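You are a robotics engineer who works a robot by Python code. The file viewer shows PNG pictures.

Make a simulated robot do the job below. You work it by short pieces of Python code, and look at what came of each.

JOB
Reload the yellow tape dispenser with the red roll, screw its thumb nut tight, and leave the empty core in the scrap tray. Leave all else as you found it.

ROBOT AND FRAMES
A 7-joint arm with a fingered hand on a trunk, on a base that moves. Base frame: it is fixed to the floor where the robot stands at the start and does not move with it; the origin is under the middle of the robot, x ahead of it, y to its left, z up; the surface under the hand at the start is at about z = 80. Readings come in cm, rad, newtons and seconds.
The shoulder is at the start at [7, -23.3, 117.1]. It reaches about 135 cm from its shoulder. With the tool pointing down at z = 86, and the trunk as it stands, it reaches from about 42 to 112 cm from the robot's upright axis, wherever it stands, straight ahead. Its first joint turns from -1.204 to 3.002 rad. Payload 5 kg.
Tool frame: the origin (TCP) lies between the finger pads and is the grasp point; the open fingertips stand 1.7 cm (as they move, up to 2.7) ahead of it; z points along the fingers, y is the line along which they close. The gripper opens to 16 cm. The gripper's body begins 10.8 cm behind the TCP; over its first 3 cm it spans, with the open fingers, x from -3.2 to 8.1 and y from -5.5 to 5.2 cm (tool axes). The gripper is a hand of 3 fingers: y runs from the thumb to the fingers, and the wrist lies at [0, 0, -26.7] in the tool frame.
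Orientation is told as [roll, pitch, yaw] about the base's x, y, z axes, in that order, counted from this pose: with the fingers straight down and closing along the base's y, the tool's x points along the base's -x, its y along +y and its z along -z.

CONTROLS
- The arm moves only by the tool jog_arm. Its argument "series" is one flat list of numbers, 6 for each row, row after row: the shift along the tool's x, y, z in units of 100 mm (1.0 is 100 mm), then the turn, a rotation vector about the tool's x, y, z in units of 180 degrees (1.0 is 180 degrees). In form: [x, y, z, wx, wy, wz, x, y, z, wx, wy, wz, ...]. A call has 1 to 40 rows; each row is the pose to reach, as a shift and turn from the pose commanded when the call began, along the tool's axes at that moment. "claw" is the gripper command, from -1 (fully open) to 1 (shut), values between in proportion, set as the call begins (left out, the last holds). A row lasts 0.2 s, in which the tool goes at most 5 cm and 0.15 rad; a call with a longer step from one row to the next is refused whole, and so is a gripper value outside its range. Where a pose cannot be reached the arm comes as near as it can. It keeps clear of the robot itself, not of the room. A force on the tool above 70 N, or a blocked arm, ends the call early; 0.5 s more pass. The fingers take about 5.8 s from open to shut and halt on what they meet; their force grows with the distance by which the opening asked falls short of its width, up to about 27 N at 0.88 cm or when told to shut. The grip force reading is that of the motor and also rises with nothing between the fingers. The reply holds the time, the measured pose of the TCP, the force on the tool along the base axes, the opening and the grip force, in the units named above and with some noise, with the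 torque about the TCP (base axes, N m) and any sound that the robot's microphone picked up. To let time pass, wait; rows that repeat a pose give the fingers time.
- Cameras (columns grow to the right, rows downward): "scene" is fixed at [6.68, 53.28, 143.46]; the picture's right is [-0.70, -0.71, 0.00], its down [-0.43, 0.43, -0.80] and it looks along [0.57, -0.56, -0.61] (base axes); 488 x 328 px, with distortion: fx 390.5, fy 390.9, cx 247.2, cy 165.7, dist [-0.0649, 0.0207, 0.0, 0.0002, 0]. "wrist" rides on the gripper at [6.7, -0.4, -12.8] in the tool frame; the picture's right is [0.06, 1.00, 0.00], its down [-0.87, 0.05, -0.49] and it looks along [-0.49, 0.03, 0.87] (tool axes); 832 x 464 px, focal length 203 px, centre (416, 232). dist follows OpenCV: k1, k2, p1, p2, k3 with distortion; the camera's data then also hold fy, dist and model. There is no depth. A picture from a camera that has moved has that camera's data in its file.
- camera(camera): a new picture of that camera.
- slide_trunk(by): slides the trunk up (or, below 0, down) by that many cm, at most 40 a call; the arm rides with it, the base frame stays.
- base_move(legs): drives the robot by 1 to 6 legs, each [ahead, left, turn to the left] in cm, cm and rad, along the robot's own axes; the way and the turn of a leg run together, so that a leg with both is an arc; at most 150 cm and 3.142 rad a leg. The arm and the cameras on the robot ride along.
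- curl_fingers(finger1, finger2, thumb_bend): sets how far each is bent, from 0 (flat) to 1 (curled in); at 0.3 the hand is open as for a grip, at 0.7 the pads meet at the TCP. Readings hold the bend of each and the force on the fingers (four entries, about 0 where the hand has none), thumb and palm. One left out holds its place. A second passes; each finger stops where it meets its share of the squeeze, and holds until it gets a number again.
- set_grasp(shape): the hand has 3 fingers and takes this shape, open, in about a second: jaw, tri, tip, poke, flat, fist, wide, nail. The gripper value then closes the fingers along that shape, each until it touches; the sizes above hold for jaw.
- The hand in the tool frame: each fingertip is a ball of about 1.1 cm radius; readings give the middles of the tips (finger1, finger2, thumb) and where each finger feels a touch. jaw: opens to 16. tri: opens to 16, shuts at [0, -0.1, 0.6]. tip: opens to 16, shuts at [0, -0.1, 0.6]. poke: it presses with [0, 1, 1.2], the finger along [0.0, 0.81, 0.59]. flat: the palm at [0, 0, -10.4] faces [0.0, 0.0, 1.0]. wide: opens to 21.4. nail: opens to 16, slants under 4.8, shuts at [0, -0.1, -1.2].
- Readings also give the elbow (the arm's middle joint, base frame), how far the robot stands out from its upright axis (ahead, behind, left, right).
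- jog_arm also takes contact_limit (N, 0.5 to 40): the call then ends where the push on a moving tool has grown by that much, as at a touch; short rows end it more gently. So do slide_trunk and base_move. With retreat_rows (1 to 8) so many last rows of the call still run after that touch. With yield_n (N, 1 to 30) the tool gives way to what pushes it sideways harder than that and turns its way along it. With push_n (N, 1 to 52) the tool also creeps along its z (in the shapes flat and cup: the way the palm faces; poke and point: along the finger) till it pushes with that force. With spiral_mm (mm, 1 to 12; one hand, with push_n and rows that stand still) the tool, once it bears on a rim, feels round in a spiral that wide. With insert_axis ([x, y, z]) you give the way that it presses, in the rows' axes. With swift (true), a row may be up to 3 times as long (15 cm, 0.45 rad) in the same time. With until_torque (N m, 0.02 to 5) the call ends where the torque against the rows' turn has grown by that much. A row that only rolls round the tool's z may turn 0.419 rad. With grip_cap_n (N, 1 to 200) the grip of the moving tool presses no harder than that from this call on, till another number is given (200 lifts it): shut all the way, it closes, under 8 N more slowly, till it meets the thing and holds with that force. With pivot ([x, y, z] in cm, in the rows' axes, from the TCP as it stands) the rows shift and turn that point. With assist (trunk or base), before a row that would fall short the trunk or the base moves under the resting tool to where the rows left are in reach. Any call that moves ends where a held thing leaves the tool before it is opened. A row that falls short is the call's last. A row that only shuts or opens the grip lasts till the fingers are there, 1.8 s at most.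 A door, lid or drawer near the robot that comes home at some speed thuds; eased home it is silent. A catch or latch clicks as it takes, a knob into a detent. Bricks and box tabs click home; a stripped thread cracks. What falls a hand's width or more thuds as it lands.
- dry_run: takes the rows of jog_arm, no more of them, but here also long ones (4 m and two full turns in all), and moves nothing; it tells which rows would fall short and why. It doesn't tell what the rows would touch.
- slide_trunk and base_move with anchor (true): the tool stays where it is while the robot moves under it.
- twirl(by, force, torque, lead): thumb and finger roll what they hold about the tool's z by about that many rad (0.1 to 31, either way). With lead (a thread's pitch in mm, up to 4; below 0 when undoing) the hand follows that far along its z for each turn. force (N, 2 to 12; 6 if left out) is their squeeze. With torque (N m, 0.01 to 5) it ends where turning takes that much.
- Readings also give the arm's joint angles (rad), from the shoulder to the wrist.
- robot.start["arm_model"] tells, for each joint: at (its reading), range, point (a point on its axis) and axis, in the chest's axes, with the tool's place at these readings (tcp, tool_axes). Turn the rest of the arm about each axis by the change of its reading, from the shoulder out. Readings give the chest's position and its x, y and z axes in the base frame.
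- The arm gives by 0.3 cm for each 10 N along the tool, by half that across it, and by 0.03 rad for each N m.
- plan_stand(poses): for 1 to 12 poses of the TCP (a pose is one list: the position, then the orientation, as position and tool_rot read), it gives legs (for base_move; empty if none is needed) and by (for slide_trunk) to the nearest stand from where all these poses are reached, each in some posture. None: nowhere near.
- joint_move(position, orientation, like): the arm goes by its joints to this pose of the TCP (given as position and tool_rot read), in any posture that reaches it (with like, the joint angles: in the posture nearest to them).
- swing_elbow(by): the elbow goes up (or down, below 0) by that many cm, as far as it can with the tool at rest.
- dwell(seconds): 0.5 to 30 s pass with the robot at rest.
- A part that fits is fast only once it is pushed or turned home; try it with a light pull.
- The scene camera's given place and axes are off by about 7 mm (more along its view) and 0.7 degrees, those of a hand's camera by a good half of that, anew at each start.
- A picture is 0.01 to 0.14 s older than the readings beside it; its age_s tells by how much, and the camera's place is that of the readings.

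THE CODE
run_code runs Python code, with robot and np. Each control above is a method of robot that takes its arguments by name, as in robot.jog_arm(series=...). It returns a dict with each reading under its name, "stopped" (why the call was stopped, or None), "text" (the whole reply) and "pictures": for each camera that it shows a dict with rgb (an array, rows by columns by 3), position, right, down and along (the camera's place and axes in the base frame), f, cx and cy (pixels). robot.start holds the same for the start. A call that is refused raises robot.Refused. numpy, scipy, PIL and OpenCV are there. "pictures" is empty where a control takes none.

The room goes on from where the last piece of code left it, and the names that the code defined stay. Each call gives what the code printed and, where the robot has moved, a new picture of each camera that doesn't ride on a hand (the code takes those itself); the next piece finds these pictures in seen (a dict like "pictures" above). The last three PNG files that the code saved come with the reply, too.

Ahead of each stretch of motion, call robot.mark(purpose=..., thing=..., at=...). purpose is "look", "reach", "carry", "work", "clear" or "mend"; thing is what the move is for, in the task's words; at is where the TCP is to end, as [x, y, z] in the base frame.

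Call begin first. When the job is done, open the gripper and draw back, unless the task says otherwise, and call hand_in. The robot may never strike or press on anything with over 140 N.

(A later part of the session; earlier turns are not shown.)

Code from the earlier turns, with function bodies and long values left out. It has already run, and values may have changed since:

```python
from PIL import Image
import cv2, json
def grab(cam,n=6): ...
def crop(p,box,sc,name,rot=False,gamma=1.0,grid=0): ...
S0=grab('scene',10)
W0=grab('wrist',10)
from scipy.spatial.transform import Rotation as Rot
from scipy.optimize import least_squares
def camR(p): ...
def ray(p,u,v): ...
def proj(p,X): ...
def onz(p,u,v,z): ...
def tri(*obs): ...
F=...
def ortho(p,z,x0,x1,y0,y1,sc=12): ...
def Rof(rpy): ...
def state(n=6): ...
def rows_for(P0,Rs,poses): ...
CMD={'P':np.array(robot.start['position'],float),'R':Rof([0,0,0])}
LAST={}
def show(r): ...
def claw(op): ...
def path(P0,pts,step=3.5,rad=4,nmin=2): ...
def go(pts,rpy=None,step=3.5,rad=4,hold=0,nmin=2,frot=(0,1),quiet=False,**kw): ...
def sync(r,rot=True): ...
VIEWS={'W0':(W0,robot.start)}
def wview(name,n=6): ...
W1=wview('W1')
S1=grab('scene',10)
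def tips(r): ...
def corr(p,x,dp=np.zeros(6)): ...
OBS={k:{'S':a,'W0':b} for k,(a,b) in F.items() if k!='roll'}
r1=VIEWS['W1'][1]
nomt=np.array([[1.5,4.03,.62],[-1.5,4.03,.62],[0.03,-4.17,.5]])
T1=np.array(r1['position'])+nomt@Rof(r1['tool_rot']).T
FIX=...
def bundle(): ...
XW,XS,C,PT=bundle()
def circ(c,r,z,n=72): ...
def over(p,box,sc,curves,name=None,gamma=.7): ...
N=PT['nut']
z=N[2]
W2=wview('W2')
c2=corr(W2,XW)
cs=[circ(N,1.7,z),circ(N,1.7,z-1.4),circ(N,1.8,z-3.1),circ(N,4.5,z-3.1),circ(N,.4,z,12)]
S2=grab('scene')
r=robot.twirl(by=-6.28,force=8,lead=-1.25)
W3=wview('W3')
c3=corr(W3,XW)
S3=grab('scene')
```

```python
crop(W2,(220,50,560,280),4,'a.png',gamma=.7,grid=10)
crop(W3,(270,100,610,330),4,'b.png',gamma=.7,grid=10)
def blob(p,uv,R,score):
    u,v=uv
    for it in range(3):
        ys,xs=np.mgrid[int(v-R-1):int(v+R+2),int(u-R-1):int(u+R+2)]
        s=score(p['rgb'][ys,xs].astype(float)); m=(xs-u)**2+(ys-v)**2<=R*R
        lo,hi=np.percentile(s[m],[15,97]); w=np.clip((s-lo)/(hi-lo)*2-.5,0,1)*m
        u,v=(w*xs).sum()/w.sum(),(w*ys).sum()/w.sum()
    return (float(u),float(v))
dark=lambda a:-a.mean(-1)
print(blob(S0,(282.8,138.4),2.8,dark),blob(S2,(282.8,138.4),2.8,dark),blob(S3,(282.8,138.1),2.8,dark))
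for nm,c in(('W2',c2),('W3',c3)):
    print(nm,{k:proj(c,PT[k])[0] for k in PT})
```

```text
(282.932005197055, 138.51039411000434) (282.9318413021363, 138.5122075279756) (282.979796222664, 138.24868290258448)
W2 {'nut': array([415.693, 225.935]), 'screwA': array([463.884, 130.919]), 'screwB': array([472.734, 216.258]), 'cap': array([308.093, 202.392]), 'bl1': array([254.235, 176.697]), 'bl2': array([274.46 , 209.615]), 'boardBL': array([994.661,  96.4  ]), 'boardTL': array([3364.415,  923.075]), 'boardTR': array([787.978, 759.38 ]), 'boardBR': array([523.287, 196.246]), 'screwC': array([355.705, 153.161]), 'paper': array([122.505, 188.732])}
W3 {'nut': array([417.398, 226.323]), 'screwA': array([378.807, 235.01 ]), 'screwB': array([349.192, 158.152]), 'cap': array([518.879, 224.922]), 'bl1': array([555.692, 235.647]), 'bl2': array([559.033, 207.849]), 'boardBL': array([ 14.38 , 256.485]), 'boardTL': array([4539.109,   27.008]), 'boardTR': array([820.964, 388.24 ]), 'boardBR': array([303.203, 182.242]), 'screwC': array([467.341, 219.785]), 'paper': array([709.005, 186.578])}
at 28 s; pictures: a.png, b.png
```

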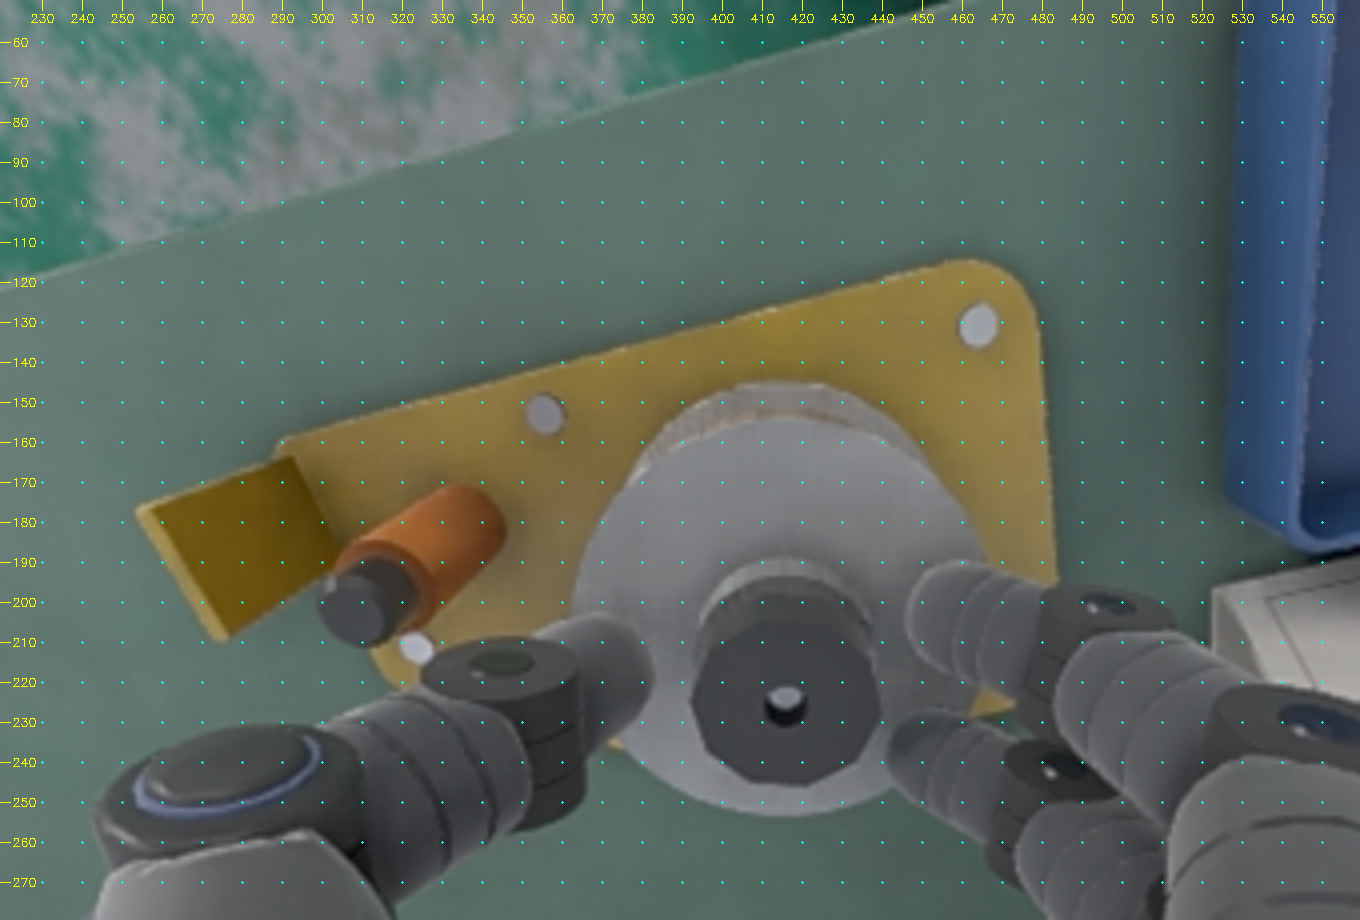

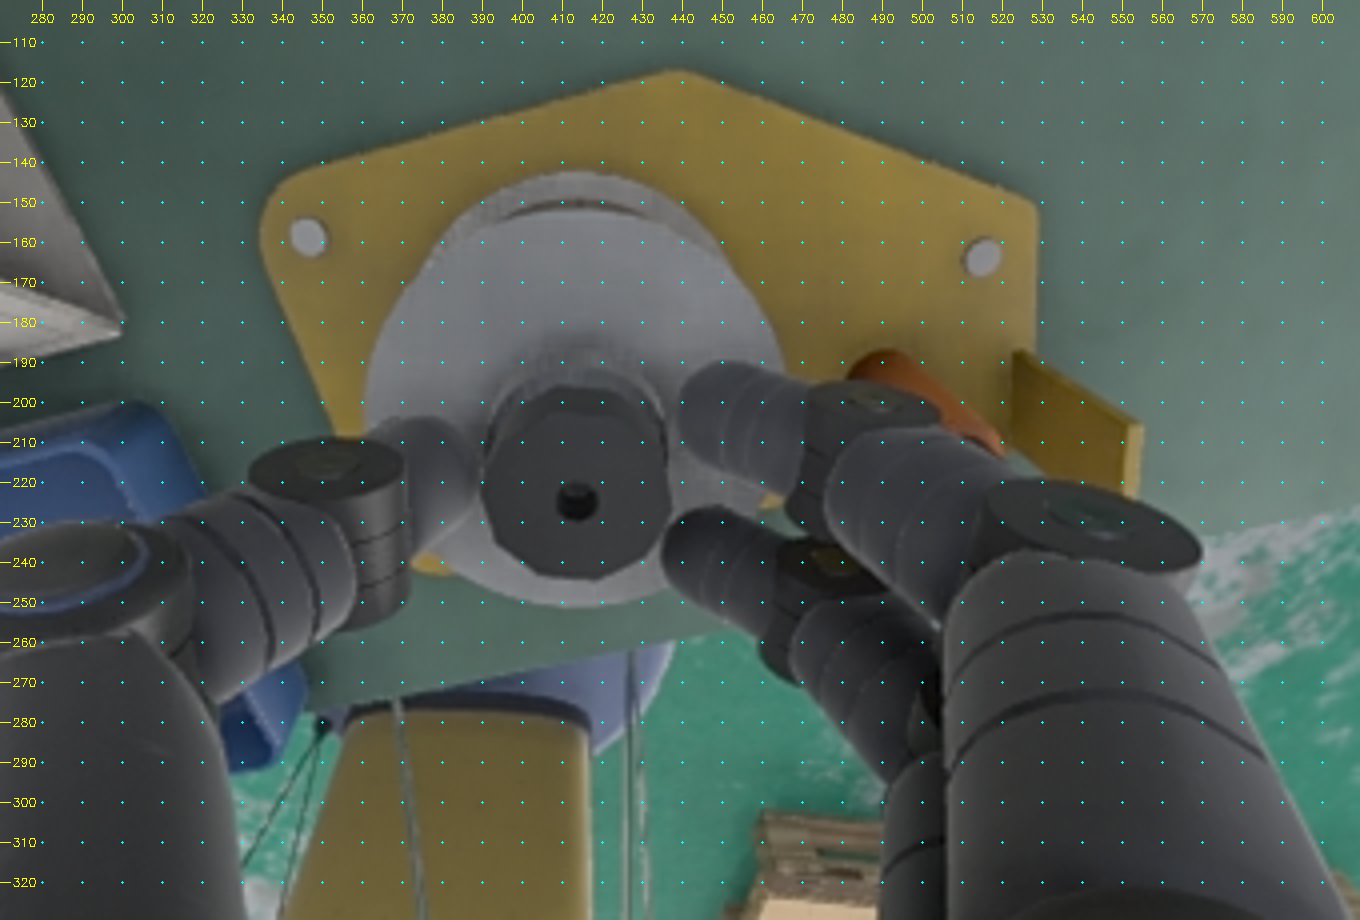

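```python
for k,uv in {'nut':(415.8,225.8),'screwA':(464,130.8),'screwC':(355.7,153),'cap':(308,202.3),'bl1':(254.5,177),'bl2':(274.5,209.5),'boardBR':(522.3,196.8)}.items(): OBS[k]['W2']=uv
OBS['screwD']={'W1':(340.5,189.3),'W2':(323.5,211.6),'W3':(515,163.7)}
OBS['screwB']['W3']=(346.5,158.6); OBS['bl2']['W3']=(553.7,206); OBS['boardBR']['W3']=(300,183)
OBS['nut3']={'S':(282.85,138.14),'W3':(413.7,224.7)}
XW,XS,C,PT=bundle()
robot.mark(purpose='work',thing='thumb nut',at=[59.0,-11.2,89.9])
r=robot.twirl(by=-31,force=8,lead=-1.25); show(r)
W4=wview('W4'); c4=corr(W4,XW)
crop(W4,(330,135,500,285),7,'a.png',gamma=.7,grid=10)
S4=grab('scene'); crop(S4,(250,105,325,180),12,'b.png',gamma=.7,grid=10)
```

```text
cost 14.146214607223428 w [ 0.034  0.052 -0.421  0.004  0.008  0.005] s [ 0.29  -0.149 -0.436 -0.001 -0.003  0.002]
nut [ 59.04  -11.054  89.082] [0.05  0.047 0.152]
screwA [52.854 -6.648 80.477] [0.052 0.055 0.153]
screwB [61.852 -3.98  80.403] [0.049 0.057 0.164]
cap [ 58.528 -19.743  86.935] [0.079 0.116 0.203]
bl1 [ 57.044 -24.219  85.798] [0.08  0.167 0.229]
bl2 [ 59.825 -23.336  85.84 ] [0.065 0.117 0.178]
boardBL [46.996 41.392 80.597] [0.171 0.158 0.447]
boardTL [ 61.955  45.385 105.854] [0.192 0.214 0.347]
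boardTR [ 74.036   4.962 105.7  ] [0.481 0.579 0.429]
boardBR [59.068  1.298 80.41 ] [0.074 0.082 0.179]
screwC [ 55.556 -17.3    80.442] [0.058 0.075 0.23 ]
paper [ 61.01  -43.637  79.94 ] [0.15  0.48  0.384]
screwD [ 62.264 -21.525  80.409] [0.059 0.086 0.202]
nut3 [ 59.108 -11.042  89.139] [0.069 0.058 0.164]
clock: 88.2
position: [59.1, -11.07, 89.41]
tool_rot: [-0.001, -0.008, -2.089]
ft_force: [-0.9, 0.2, -0.2]
mean force: [0.42, -0.44, -0.79]
ft_torque: [0.01, 0.02, -0.01]
opening: 3.18
grasp_force: 0.0
shape: tip
bend: [0.63, 0.62, 0.61]
finger forces: [0.0, 0.0, 0.1, 0.0, 0.1, 0.0]
fingertips: [[1.46, 2.5, 0.65], [-1.51, 2.57, 0.71], [-0.07, -2.91, 0.5]]
joint angles: [1.855, 0.616, -1.71, 2.215, -1.463, 0.202, -2.601]
elbow: [53.15, -52.49, 129.73]
trunk travel left (down, up): [-55.9, 38.1]
robot x, y, heading: [0.04, -0.12, 0.001]
stands out: [67.0, 28.0, 28.0, 61.5]
chest position: [0.62, -0.5, 116.89]
chest axes: [[1.0, 0.0, -0.0043], [0.0, 1.0, 0.0034], [0.0043, -0.0034, 1.0]]
fingers rolled: -16.755
strokes: 6
at 88 s; pictures: scene, a.png, b.png
```

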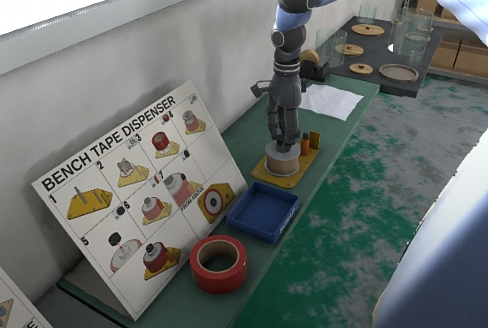

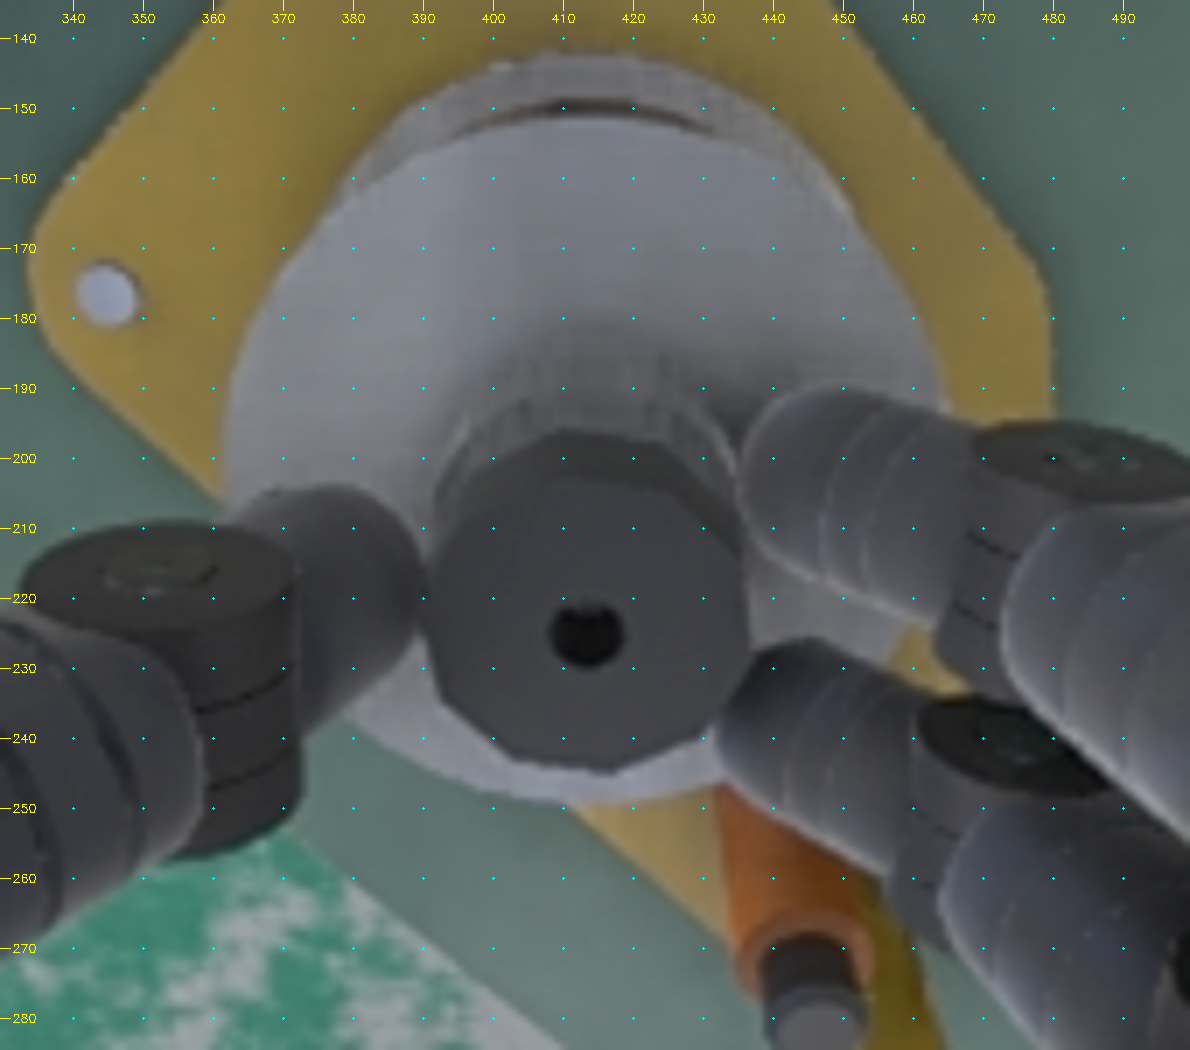

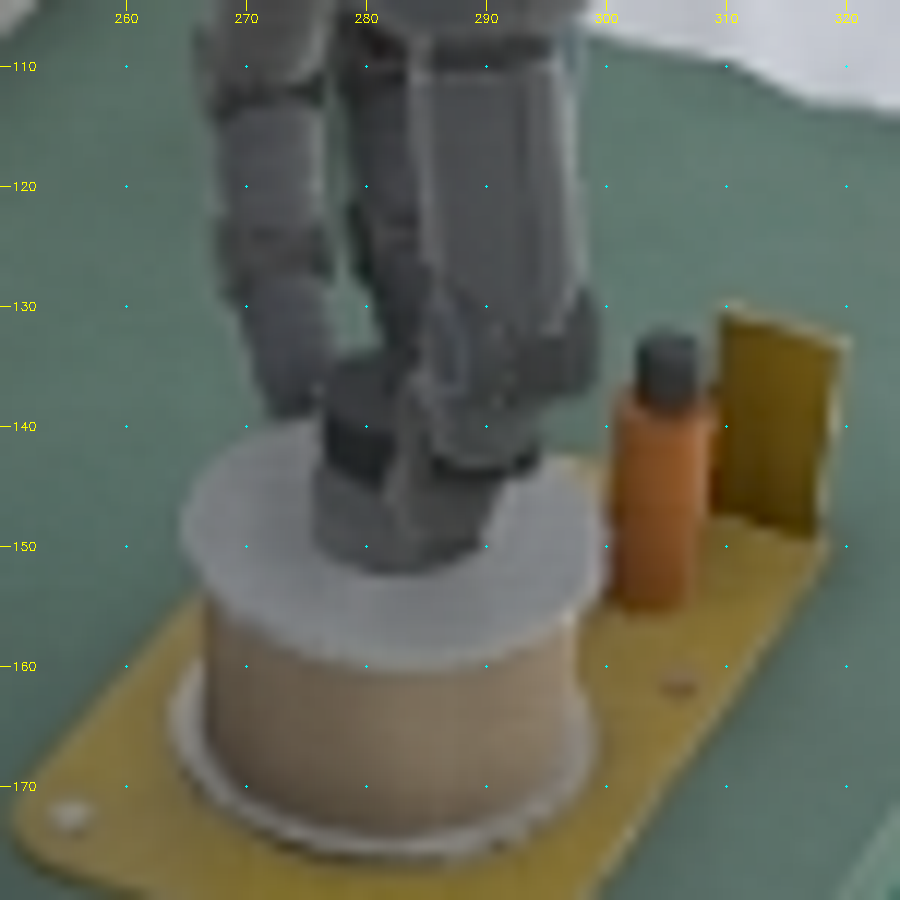

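```python
from scipy.ndimage import map_coordinates, gaussian_filter
print(r['stopped'])
def edges(p,c,rr,z,ts,span=.35,thr=2.0):
    im=gaussian_filter(p['rgb'].astype(float),(.6,.6,0)); out=[]
    for t in ts:
        rs=np.linspace(rr-span,rr+span,41); uv=proj(p,np.c_[c[0]+rs*np.cos(t),c[1]+rs*np.sin(t),np.full(41,z)])
        if uv.min()<1 or uv[:,0].max()>im.shape[1]-2 or uv[:,1].max()>im.shape[0]-2: continue
        pr=np.array([map_coordinates(im[...,k],[uv[:,1],uv[:,0]],order=3,prefilter=False) for k in range(3)])
        g=np.linalg.norm(np.gradient(pr,axis=1),axis=0)/np.linalg.norm(uv[1]-uv[0]); i=np.argmax(g)
        if 2<i<38 and g[i]>thr: out.append(uv[i])
    return np.array(out)
def fitc(p,c,rr,z,ts=None,span=.35,thr=4,fixr=False,it=2):
    ts=np.linspace(0,2*np.pi,120,endpoint=False) if ts is None else ts; x=np.array([c[0],c[1],rr],float)
    for i in range(it):
        e=edges(p,x,x[2],z,ts,span if i==0 else span*.6,thr); X=np.array([onz(p,u,v,z) for u,v in e])
        s=least_squares(lambda x:np.r_[np.hypot(X[:,0]-x[0],X[:,1]-x[1])-(rr if fixr else x[2]),1e-4*(x[2]-rr)],x,loss='cauchy',f_scale=.04); x=s.x
    return x,int((abs(s.fun)<.06).sum()),len(e)
for nm,uv in (('W1',(413.5,190.5)),('W2',(415.8,225.8)),('W3',(413.7,224.7)),('W4',(413.3,225.2))):
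    c=corr(VIEWS[nm][0],XW); d=fitc(c,(59.05,-11.05),4.5,85.95); print(nm,'disc',d)
    o,dd=ray(c,*uv); t=((d[0][:2]-o[:2])@dd[:2])/(dd[:2]@dd[:2]); print('   nut',o+t*dd, fitc(c,onz(c,*uv,89.1),1.67,89.1,span=.2))
a=np.hstack([over(S,(270,128,296,156),14,[]) for S in (S0,S3,S4)]); Image.fromarray(a).save('a.png')
for S in (S0,S3,S4): print(S['rgb'][131:152,279:281].mean((1,2)).round())
```

```text
None
W1 disc (array([ 59.069, -11.02 ,   4.597]), 113, 116)
   nut [ 59.07  -11.03   88.852] (array([ 59.042, -11.026,   1.717]), 115, 119)
W2 disc (array([ 59.138, -11.033,   4.653]), 88, 97)
   nut [ 59.14  -11.052  88.956] (array([ 59.111, -11.034,   1.748]), 105, 106)
W3 disc (array([ 59.095, -11.015,   4.576]), 79, 87)
   nut [ 59.094 -11.001  89.082] (array([ 59.101, -11.008,   1.737]), 86, 94)
W4 disc (array([ 59.077, -11.223,   4.606]), 79, 87)
   nut [ 59.058 -11.214  89.49 ] (array([ 58.975, -11.4  ,   1.779]), 90, 95)
[73. 75. 75. 76. 64. 49. 50. 51. 51. 51. 51. 26. 22. 23. 21. 34. 52. 50. 53. 49. 45.]
[72. 73. 74. 73. 49. 38. 39. 39. 38. 39. 32. 22. 49. 54. 51. 63. 46. 28. 29. 33. 31.]
[73. 74. 73. 46. 28. 30. 31. 32. 32. 27. 18. 17. 16. 17. 32. 42. 42. 42. 45. 44. 42.]
at 88 s; pictures: a.png
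```

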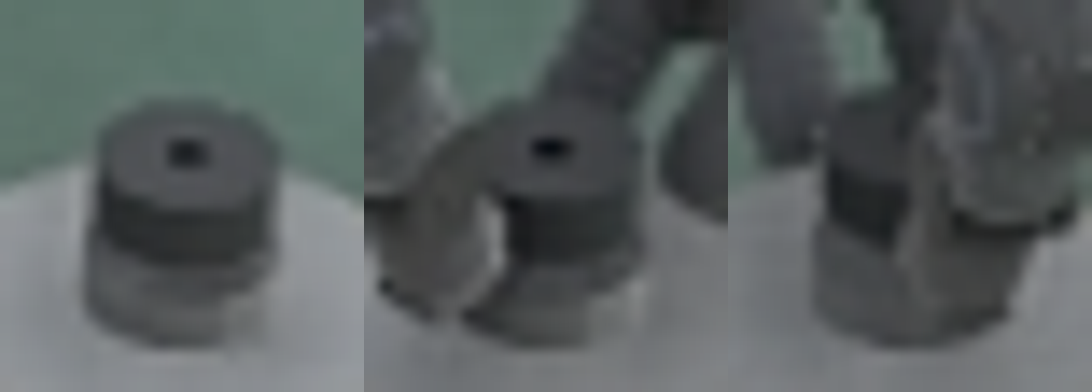

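```python
robot.mark(purpose='work',thing='thumb nut',at=[59.1,-11.1,89.9])
r=robot.twirl(by=-31,force=8,lead=-1.25); show(r); print(r['stopped'])
W5=wview('W5'); c5=corr(W5,XW)
crop(W5,(330,135,500,285),7,'a.png',gamma=.7,grid=10)
S5=grab('scene'); crop(S5,(250,105,325,180),12,'b.png',gamma=.7,grid=10)
```

```text
clock: 102.4
position: [59.11, -11.14, 89.93]
tool_rot: [0.0, -0.005, -2.088]
ft_force: [-0.1, 0.2, 0.0]
ft_torque: [0.02, 0.02, 0.03]
opening: 2.46
grasp_force: 6.3
shape: tip
bend: [0.65, 0.65, 0.62]
finger forces: [3.2, 3.2, 0.0, 0.1, 6.3, 0.0]
fingertips: [[1.53, 2.1, 0.6], [-1.44, 1.98, 0.69], [0.0, -2.63, 0.48]]
touch: [[1.08, 1.26, 0.69], [-0.92, 1.47, 0.64], [-0.18, -1.78, 0.46]]
joint angles: [1.948, 0.607, -1.815, 2.222, -1.372, 0.229, -2.597]
elbow: [52.07, -52.35, 133.93]
trunk travel left (down, up): [-56.0, 38.0]
robot x, y, heading: [0.04, -0.12, 0.001]
stands out: [66.7, 28.0, 28.0, 61.5]
chest position: [0.62, -0.5, 116.86]
chest axes: [[1.0, 0.0, -0.0042], [0.0, 1.0, 0.0035], [0.0042, -0.0035, 1.0]]
fingers rolled: -3.142
strokes: 2
stopped: it has come off its thread and is still held
it has come off its thread and is still held
at 102 s; pictures: scene, a.png, b.png
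```

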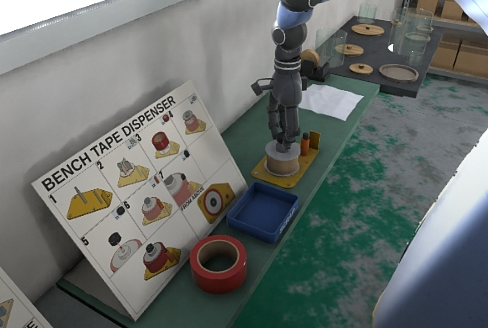

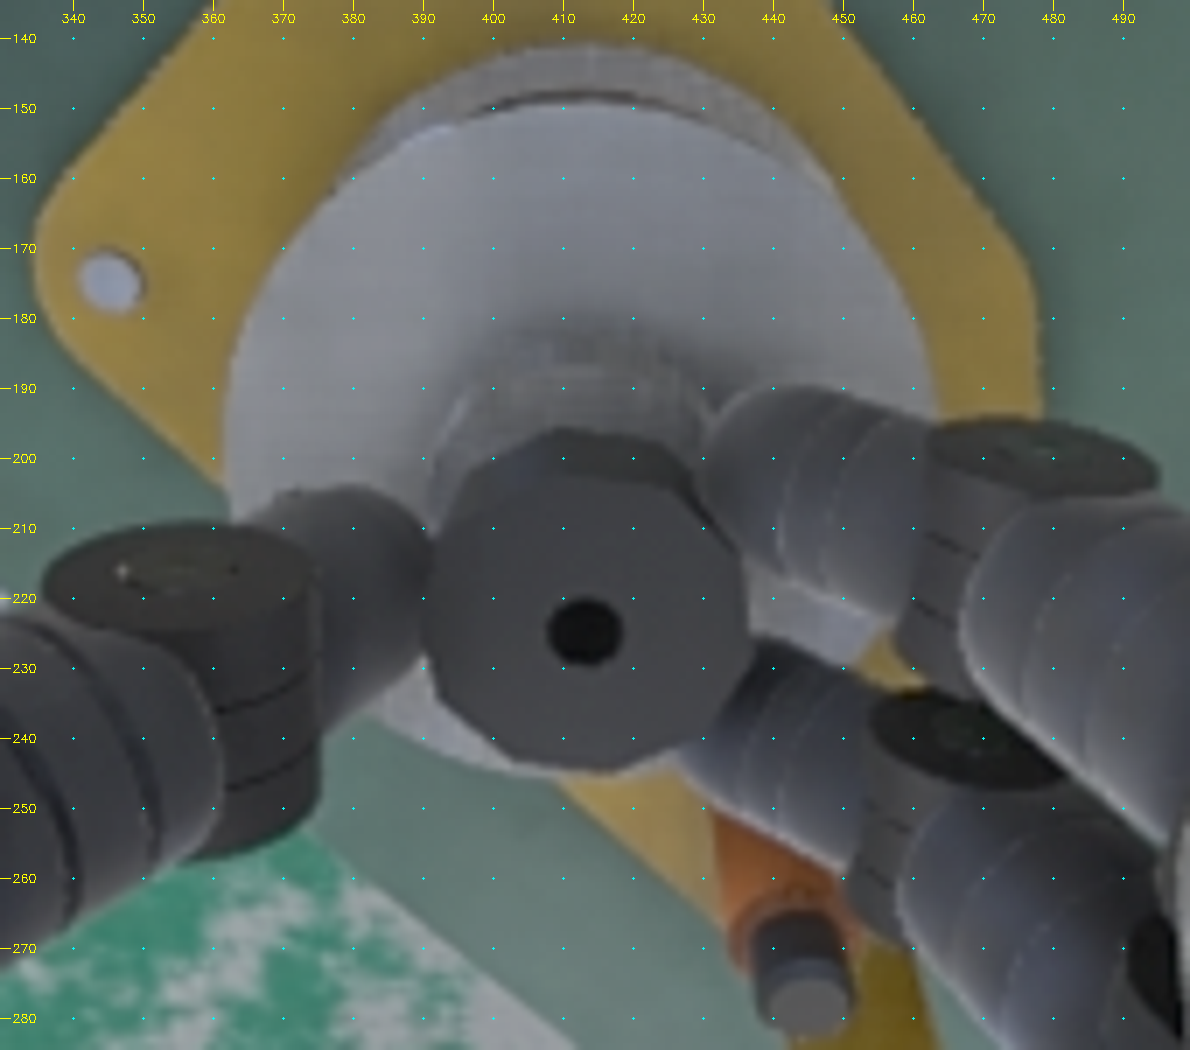

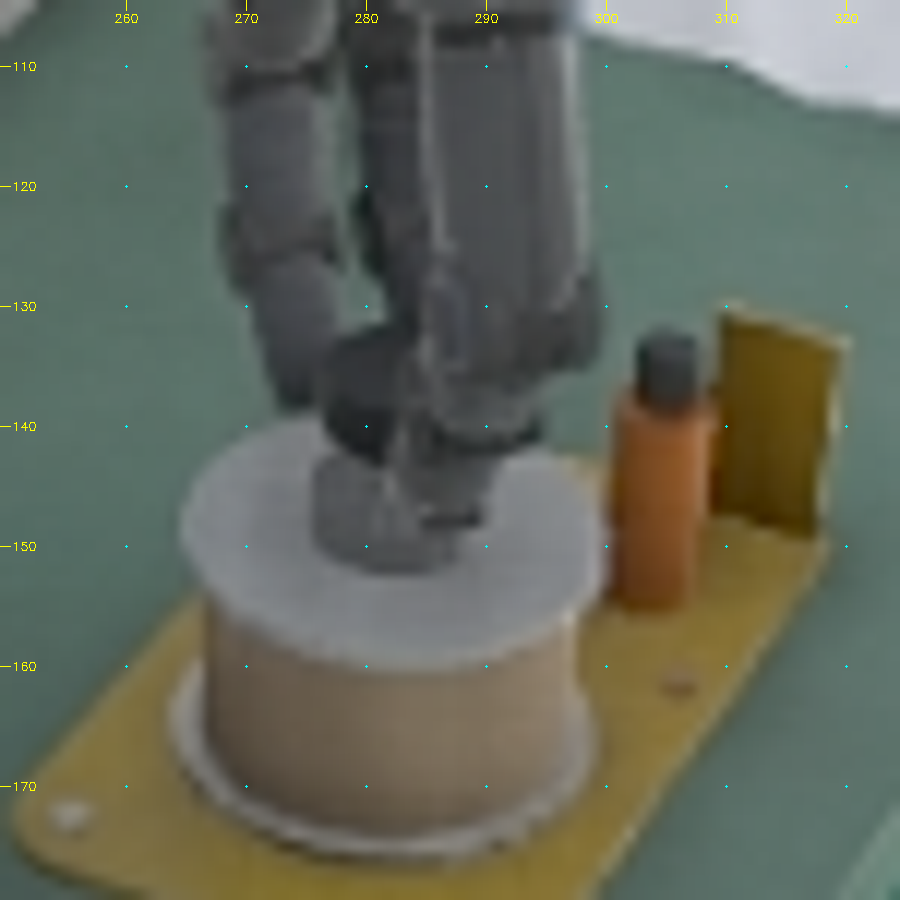

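```python
R_OFF=r
def totool(r,X): return Rof(r['tool_rot']).T@(X-np.array(r['position']))
cS=corr(S1,XS); c1=corr(W1,XW)
print('thumb knuckle',totool(r1,tri((cS,306.3,86.5),(c1,265,244))[0]))
print('thumb distal',totool(r1,tri((cS,299.5,102.5),(c1,335.5,215.5))[0]))
print('f mid',totool(r1,tri((cS,273,107.5),(c1,561,233))[0]))
nv=np.array([.959,.284])
for q in [(330,308),(480,282),(200,331)]: X=onz(c1,*q,80); print('wall',X,X[:2]@nv)
for q in [(223,132),(290,73)]: X=onz(cS,*q,80); print('wall',X,X[:2]@nv)
for q in [(0,75),(175,0)]:
    o,d=ray(cS,*q); print('sill',o+d*(76.3-o[:2]@nv)/(d[:2]@nv))
print('cyl top',tri((cS,290.5,88),(corr(W0,XW),48,225)))
Image.fromarray(np.hstack([ortho(c1,80.2,45,88,-42,6,16),ortho(corr(W3,XW),80.2,45,88,-42,6,16)])).save('a.png')
crop(W5,(0,0,832,464),2,'b.png',gamma=.7)
d=fitc(c5,(59.05,-11.2),4.6,85.95); print(d)
o,dd=ray(c5,413.1,224.8); t=((d[0][:2]-o[:2])@dd[:2])/(dd[:2]@dd[:2]); print('nut',o+t*dd, totool(r,o+t*dd))
```

```text
thumb knuckle [ 1.242 -6.724 -5.326]
thumb distal [ 1.029 -4.828 -1.572]
f mid [ 2.477  6.708 -5.191]
wall [ 87.962 -26.703  80.   ] 76.77162076720302
wall [79.261  3.016 80.   ] 76.8675877350214
wall [ 96.825 -56.479  80.   ] 76.81508651971457
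wall [ 82.9   -11.495  80.   ] 76.23634563069078
wall [ 96.46  -58.564  80.   ] 75.87301137364271
sill [ 66.858  42.897 121.396]
sill [ 78.401   3.92  122.078]
cyl top (array([ 74.916, -32.573,  90.144]), [0.04, 0.04])
(array([ 59.298, -11.04 ,   4.567]), 72, 88)
nut [ 59.336 -11.059  90.079] [ 0.182  0.157 -0.15 ]
at 102 s; pictures: a.png, b.png
```

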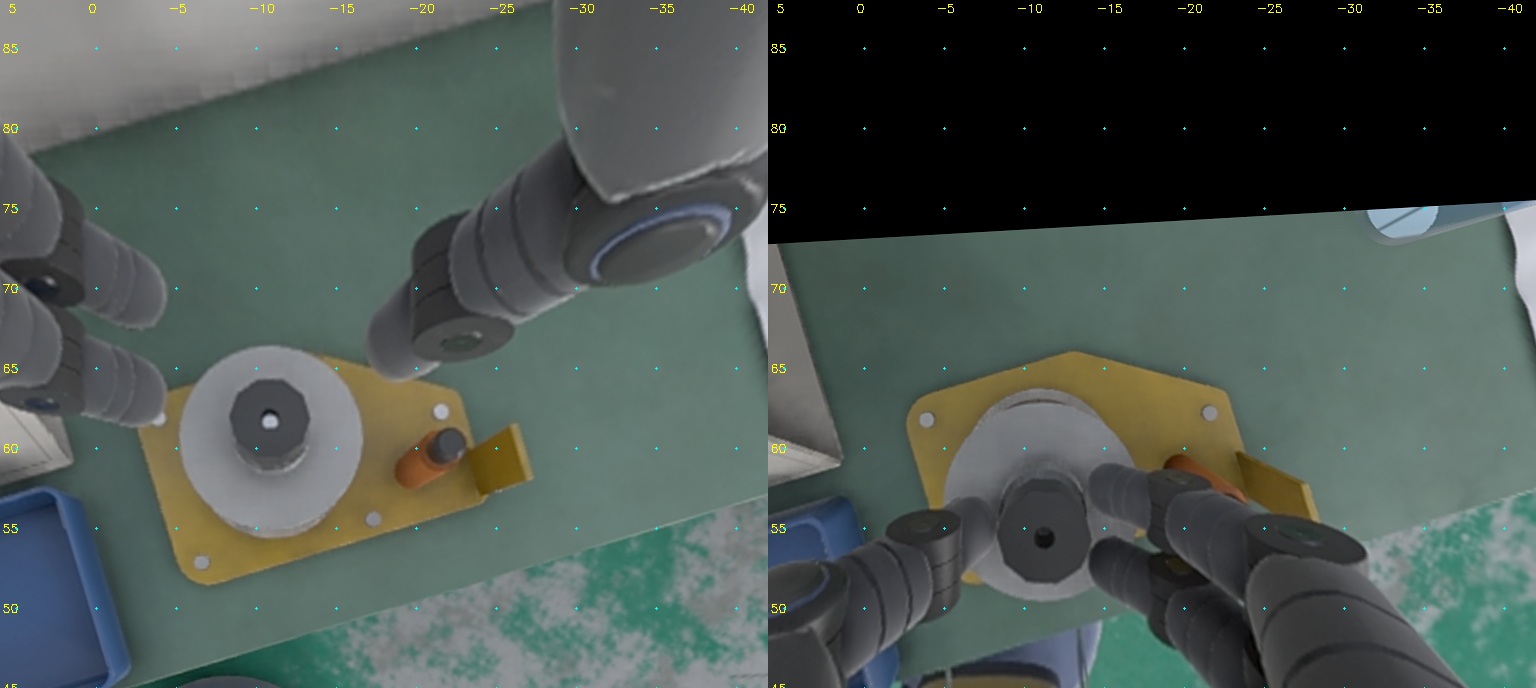

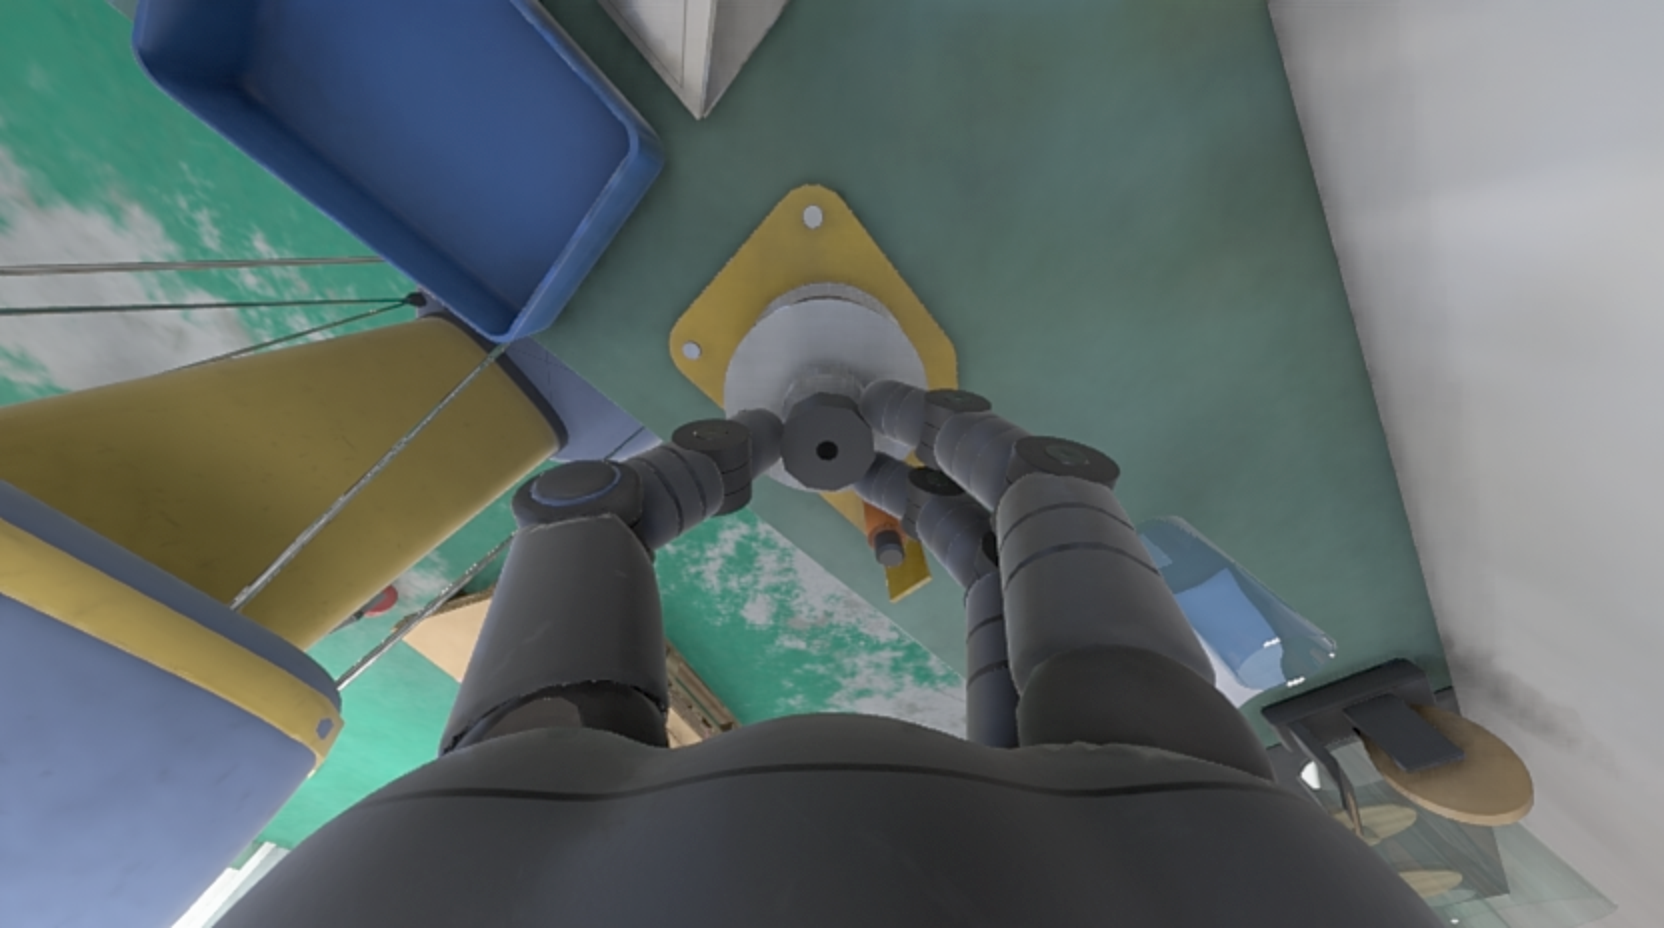

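```python
def grab(cam,n=6):
    ps=[robot.camera(camera=cam)['pictures'][cam] for i in range(n)]
    p=dict(ps[-1]); p['rgb']=np.clip(np.mean([q['rgb'] for q in ps],0),0,255).astype(np.uint8)
    for k in('position','right','down','along'): p[k]=np.mean([q[k] for q in ps],0)
    p['sd']=np.std([q['position'] for q in ps],0); return p
W5=wview('W5',12); print(W5['sd'],W5['position']); c5=corr(W5,XW); print(fitc(c5,(59.05,-11.2),4.6,85.95))
CMD['P']=np.array(r['position'],float); CMD['R']=Rof([0,-0.003,-2.088])
YAW=3.3
robot.mark(purpose='carry',thing='thumb nut',at=[69,-9.5,81.8])
r=go([[59.11,-11.14,94],[69,-9.5,94],[69,-9.5,83]],rpy=[0,0,YAW],step=2.5,rad=3,frot=(.1,.65),quiet=True); print(r['stopped'],r['position'])
if not r['stopped']:
    r=go([[69,-9.5,81.2]],step=.25,contact_limit=2.5)
W6=wview('W6'); crop(W6,(300,120,530,285),5,'a.png',gamma=.7,grid=10)
S6=grab('scene'); crop(S6,(225,100,325,185),11,'b.png',gamma=.7,grid=10)
```

```text
[0. 0. 0.] [ 62.25  -5.1  102.69]
(array([ 59.298, -11.04 ,   4.568]), 69, 86)
None [69.0, -9.46, 83.17]
clock: 107.5
position: [69.01, -9.54, 81.86]
tool_rot: [0.0, -0.001, -2.983]
ft_force: [-1.0, 1.2, 0.8]
ft_torque: [0.02, 0.04, -0.03]
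opening: 2.44
grasp_force: 26.7
shape: tip
bend: [0.65, 0.66, 0.63]
finger forces: [13.1, 13.8, 0.1, 0.0, 25.2, 0.1]
fingertips: [[1.56, 1.95, 0.61], [-1.48, 1.9, 0.63], [0.03, -2.58, 0.41]]
touch: [[1.07, 1.36, 0.68], [-1.11, 1.29, 0.6], [-0.01, -1.72, 0.48]]
joint angles: [1.948, 0.487, -2.061, 1.977, -1.166, 0.183, -1.854]
elbow: [55.5, -46.79, 134.25]
joints allow a turn about the tool's z of: [4.887, -1.222]
trunk travel left (down, up): [-55.9, 38.1]
robot x, y, heading: [0.04, -0.12, 0.001]
stands out: [77.9, 28.0, 28.0, 56.3]
chest position: [0.57, -0.36, 116.91]
chest axes: [[1.0, 0.0, -0.0046], [0.0, 1.0, 0.0031], [0.0046, -0.0031, 1.0]]
stopped in row 8: the force on the tool changed by as much as was asked; the commanded pose now lies on the row's line, as far along as the tool got
cmd [69.01 -9.54 81.86]
at 108 s; pictures: scene, a.png, b.png
```

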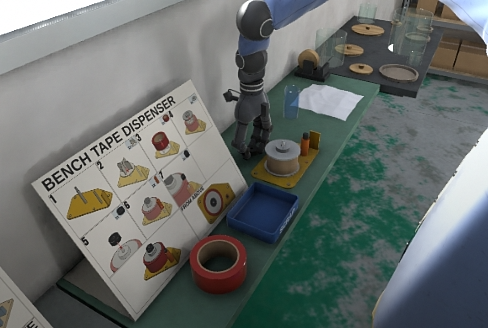

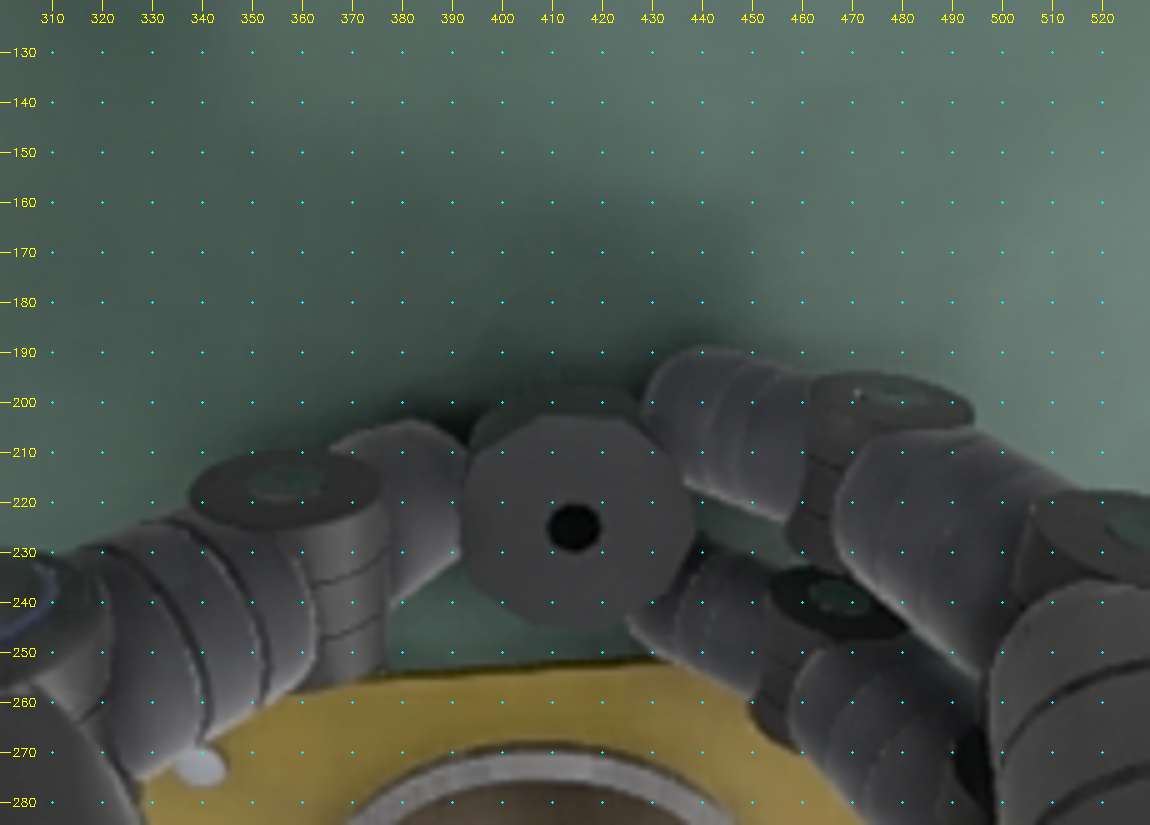

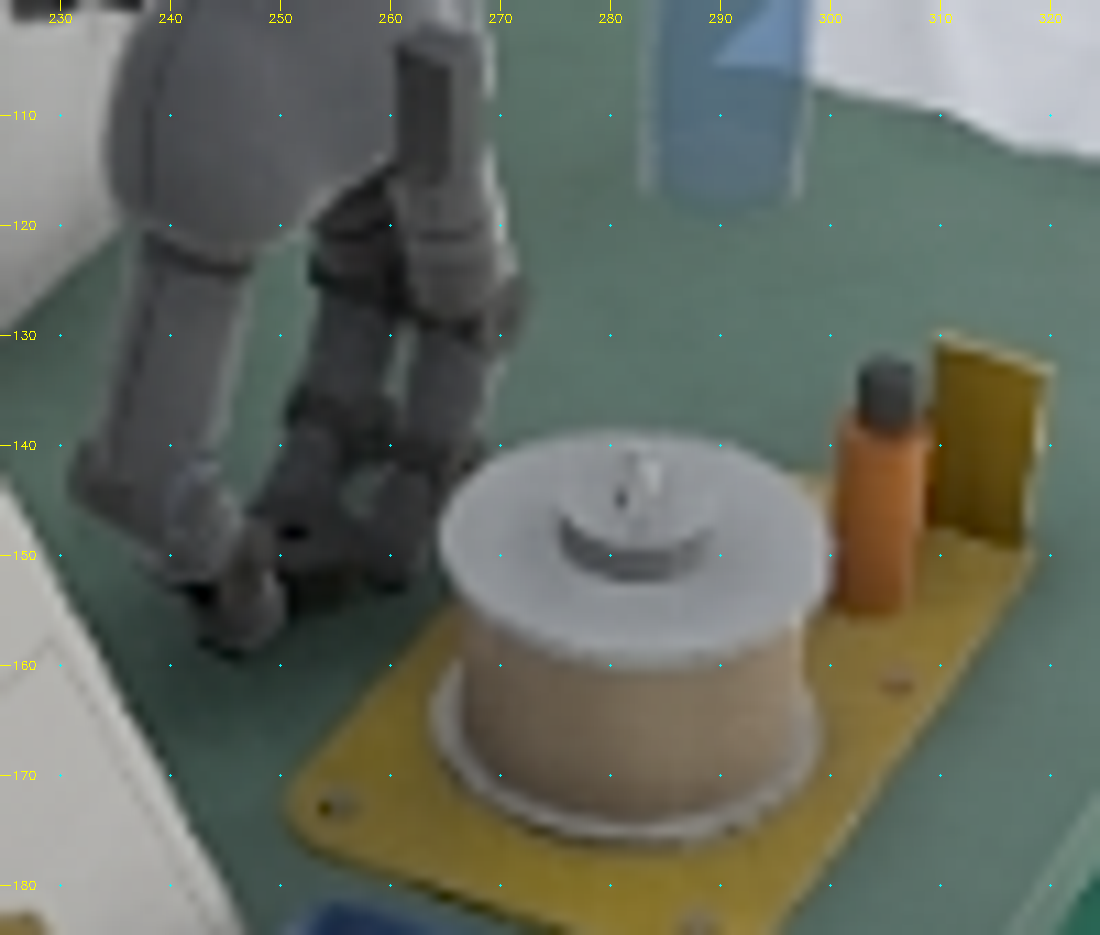

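```python
NUTPARK=np.array(r['position']); CMD['R']=Rof([0,0,YAW]); CMD['P']=np.array([69,-9.5,81.72])
robot.mark(purpose='clear',thing='thumb nut',at=[69,-9.5,81.9])
r=robot.jog_arm(series=[0]*6,claw=claw(4.8)); LAST['r']=r; print(r['position'],r['opening'],r['grasp_force'],r['ft_force'])
W7=wview('W7'); crop(W7,(300,120,530,285),4,'c.png',gamma=.7,grid=10)
robot.mark(purpose='reach',thing='retaining disc of the dispenser',at=[59.1,-11.1,87.7])
r=go([[69,-9.5,93.5],[59.1,-11.1,93.5],[59.1,-11.1,88.5]],step=2.8,rad=3)
W8=wview('W8'); c8=corr(W8,XW); print(fitc(c8,(59.1,-11.1),4.6,85.95))
A=np.array([59.1,-11.05])
over(c8,(330,135,500,285),7,[circ(A,4.6,85.95),circ(A,1.8,86.95),circ(A,1.8,85.95),circ(A,.4,88.3,12)],'a.png')
S8=grab('scene'); crop(S8,(225,100,325,185),11,'b.png',gamma=.7,grid=10)
```

```text
[68.97, -9.51, 81.88] 5.37 15.3 [-0.1, -0.2, 0.3]
clock: 109.7
position: [69.06, -9.45, 82.9]
tool_rot: [0.0, -0.001, -2.983]
ft_force: [-0.4, -0.1, 0.3]
ft_torque: [0.02, 0.02, -0.01]
opening: 4.71
grasp_force: 0.1
shape: tip
bend: [0.58, 0.58, 0.58]
finger forces: [0.1, 0.0, 0.0, 0.0, 0.0, 0.0]
fingertips: [[1.51, 3.41, 0.66], [-1.53, 3.38, 0.62], [0.02, -3.59, 0.4]]
joint angles: [1.96, 0.487, -2.053, 1.977, -1.175, 0.197, -1.852]
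elbow: [55.13, -46.83, 134.6]
joints allow a turn about the tool's z of: [4.887, -1.222]
trunk travel left (down, up): [-55.9, 38.1]
robot x, y, heading: [0.04, -0.12, 0.001]
stands out: [78.0, 28.0, 28.0, 56.2]
chest position: [0.55, -0.37, 116.92]
chest axes: [[1.0, 0.0, -0.0045], [0.0, 1.0, 0.0031], [0.0045, -0.0031, 1.0]]
stopped in row 2: the held thing left the tool; the commanded pose is now the measured one
cmd [69.06 -9.45 82.9 ]
(array([ 59.333, -11.027,   4.538]), 80, 82)
at 110 s; pictures: scene, c.png, a.png, b.png
```

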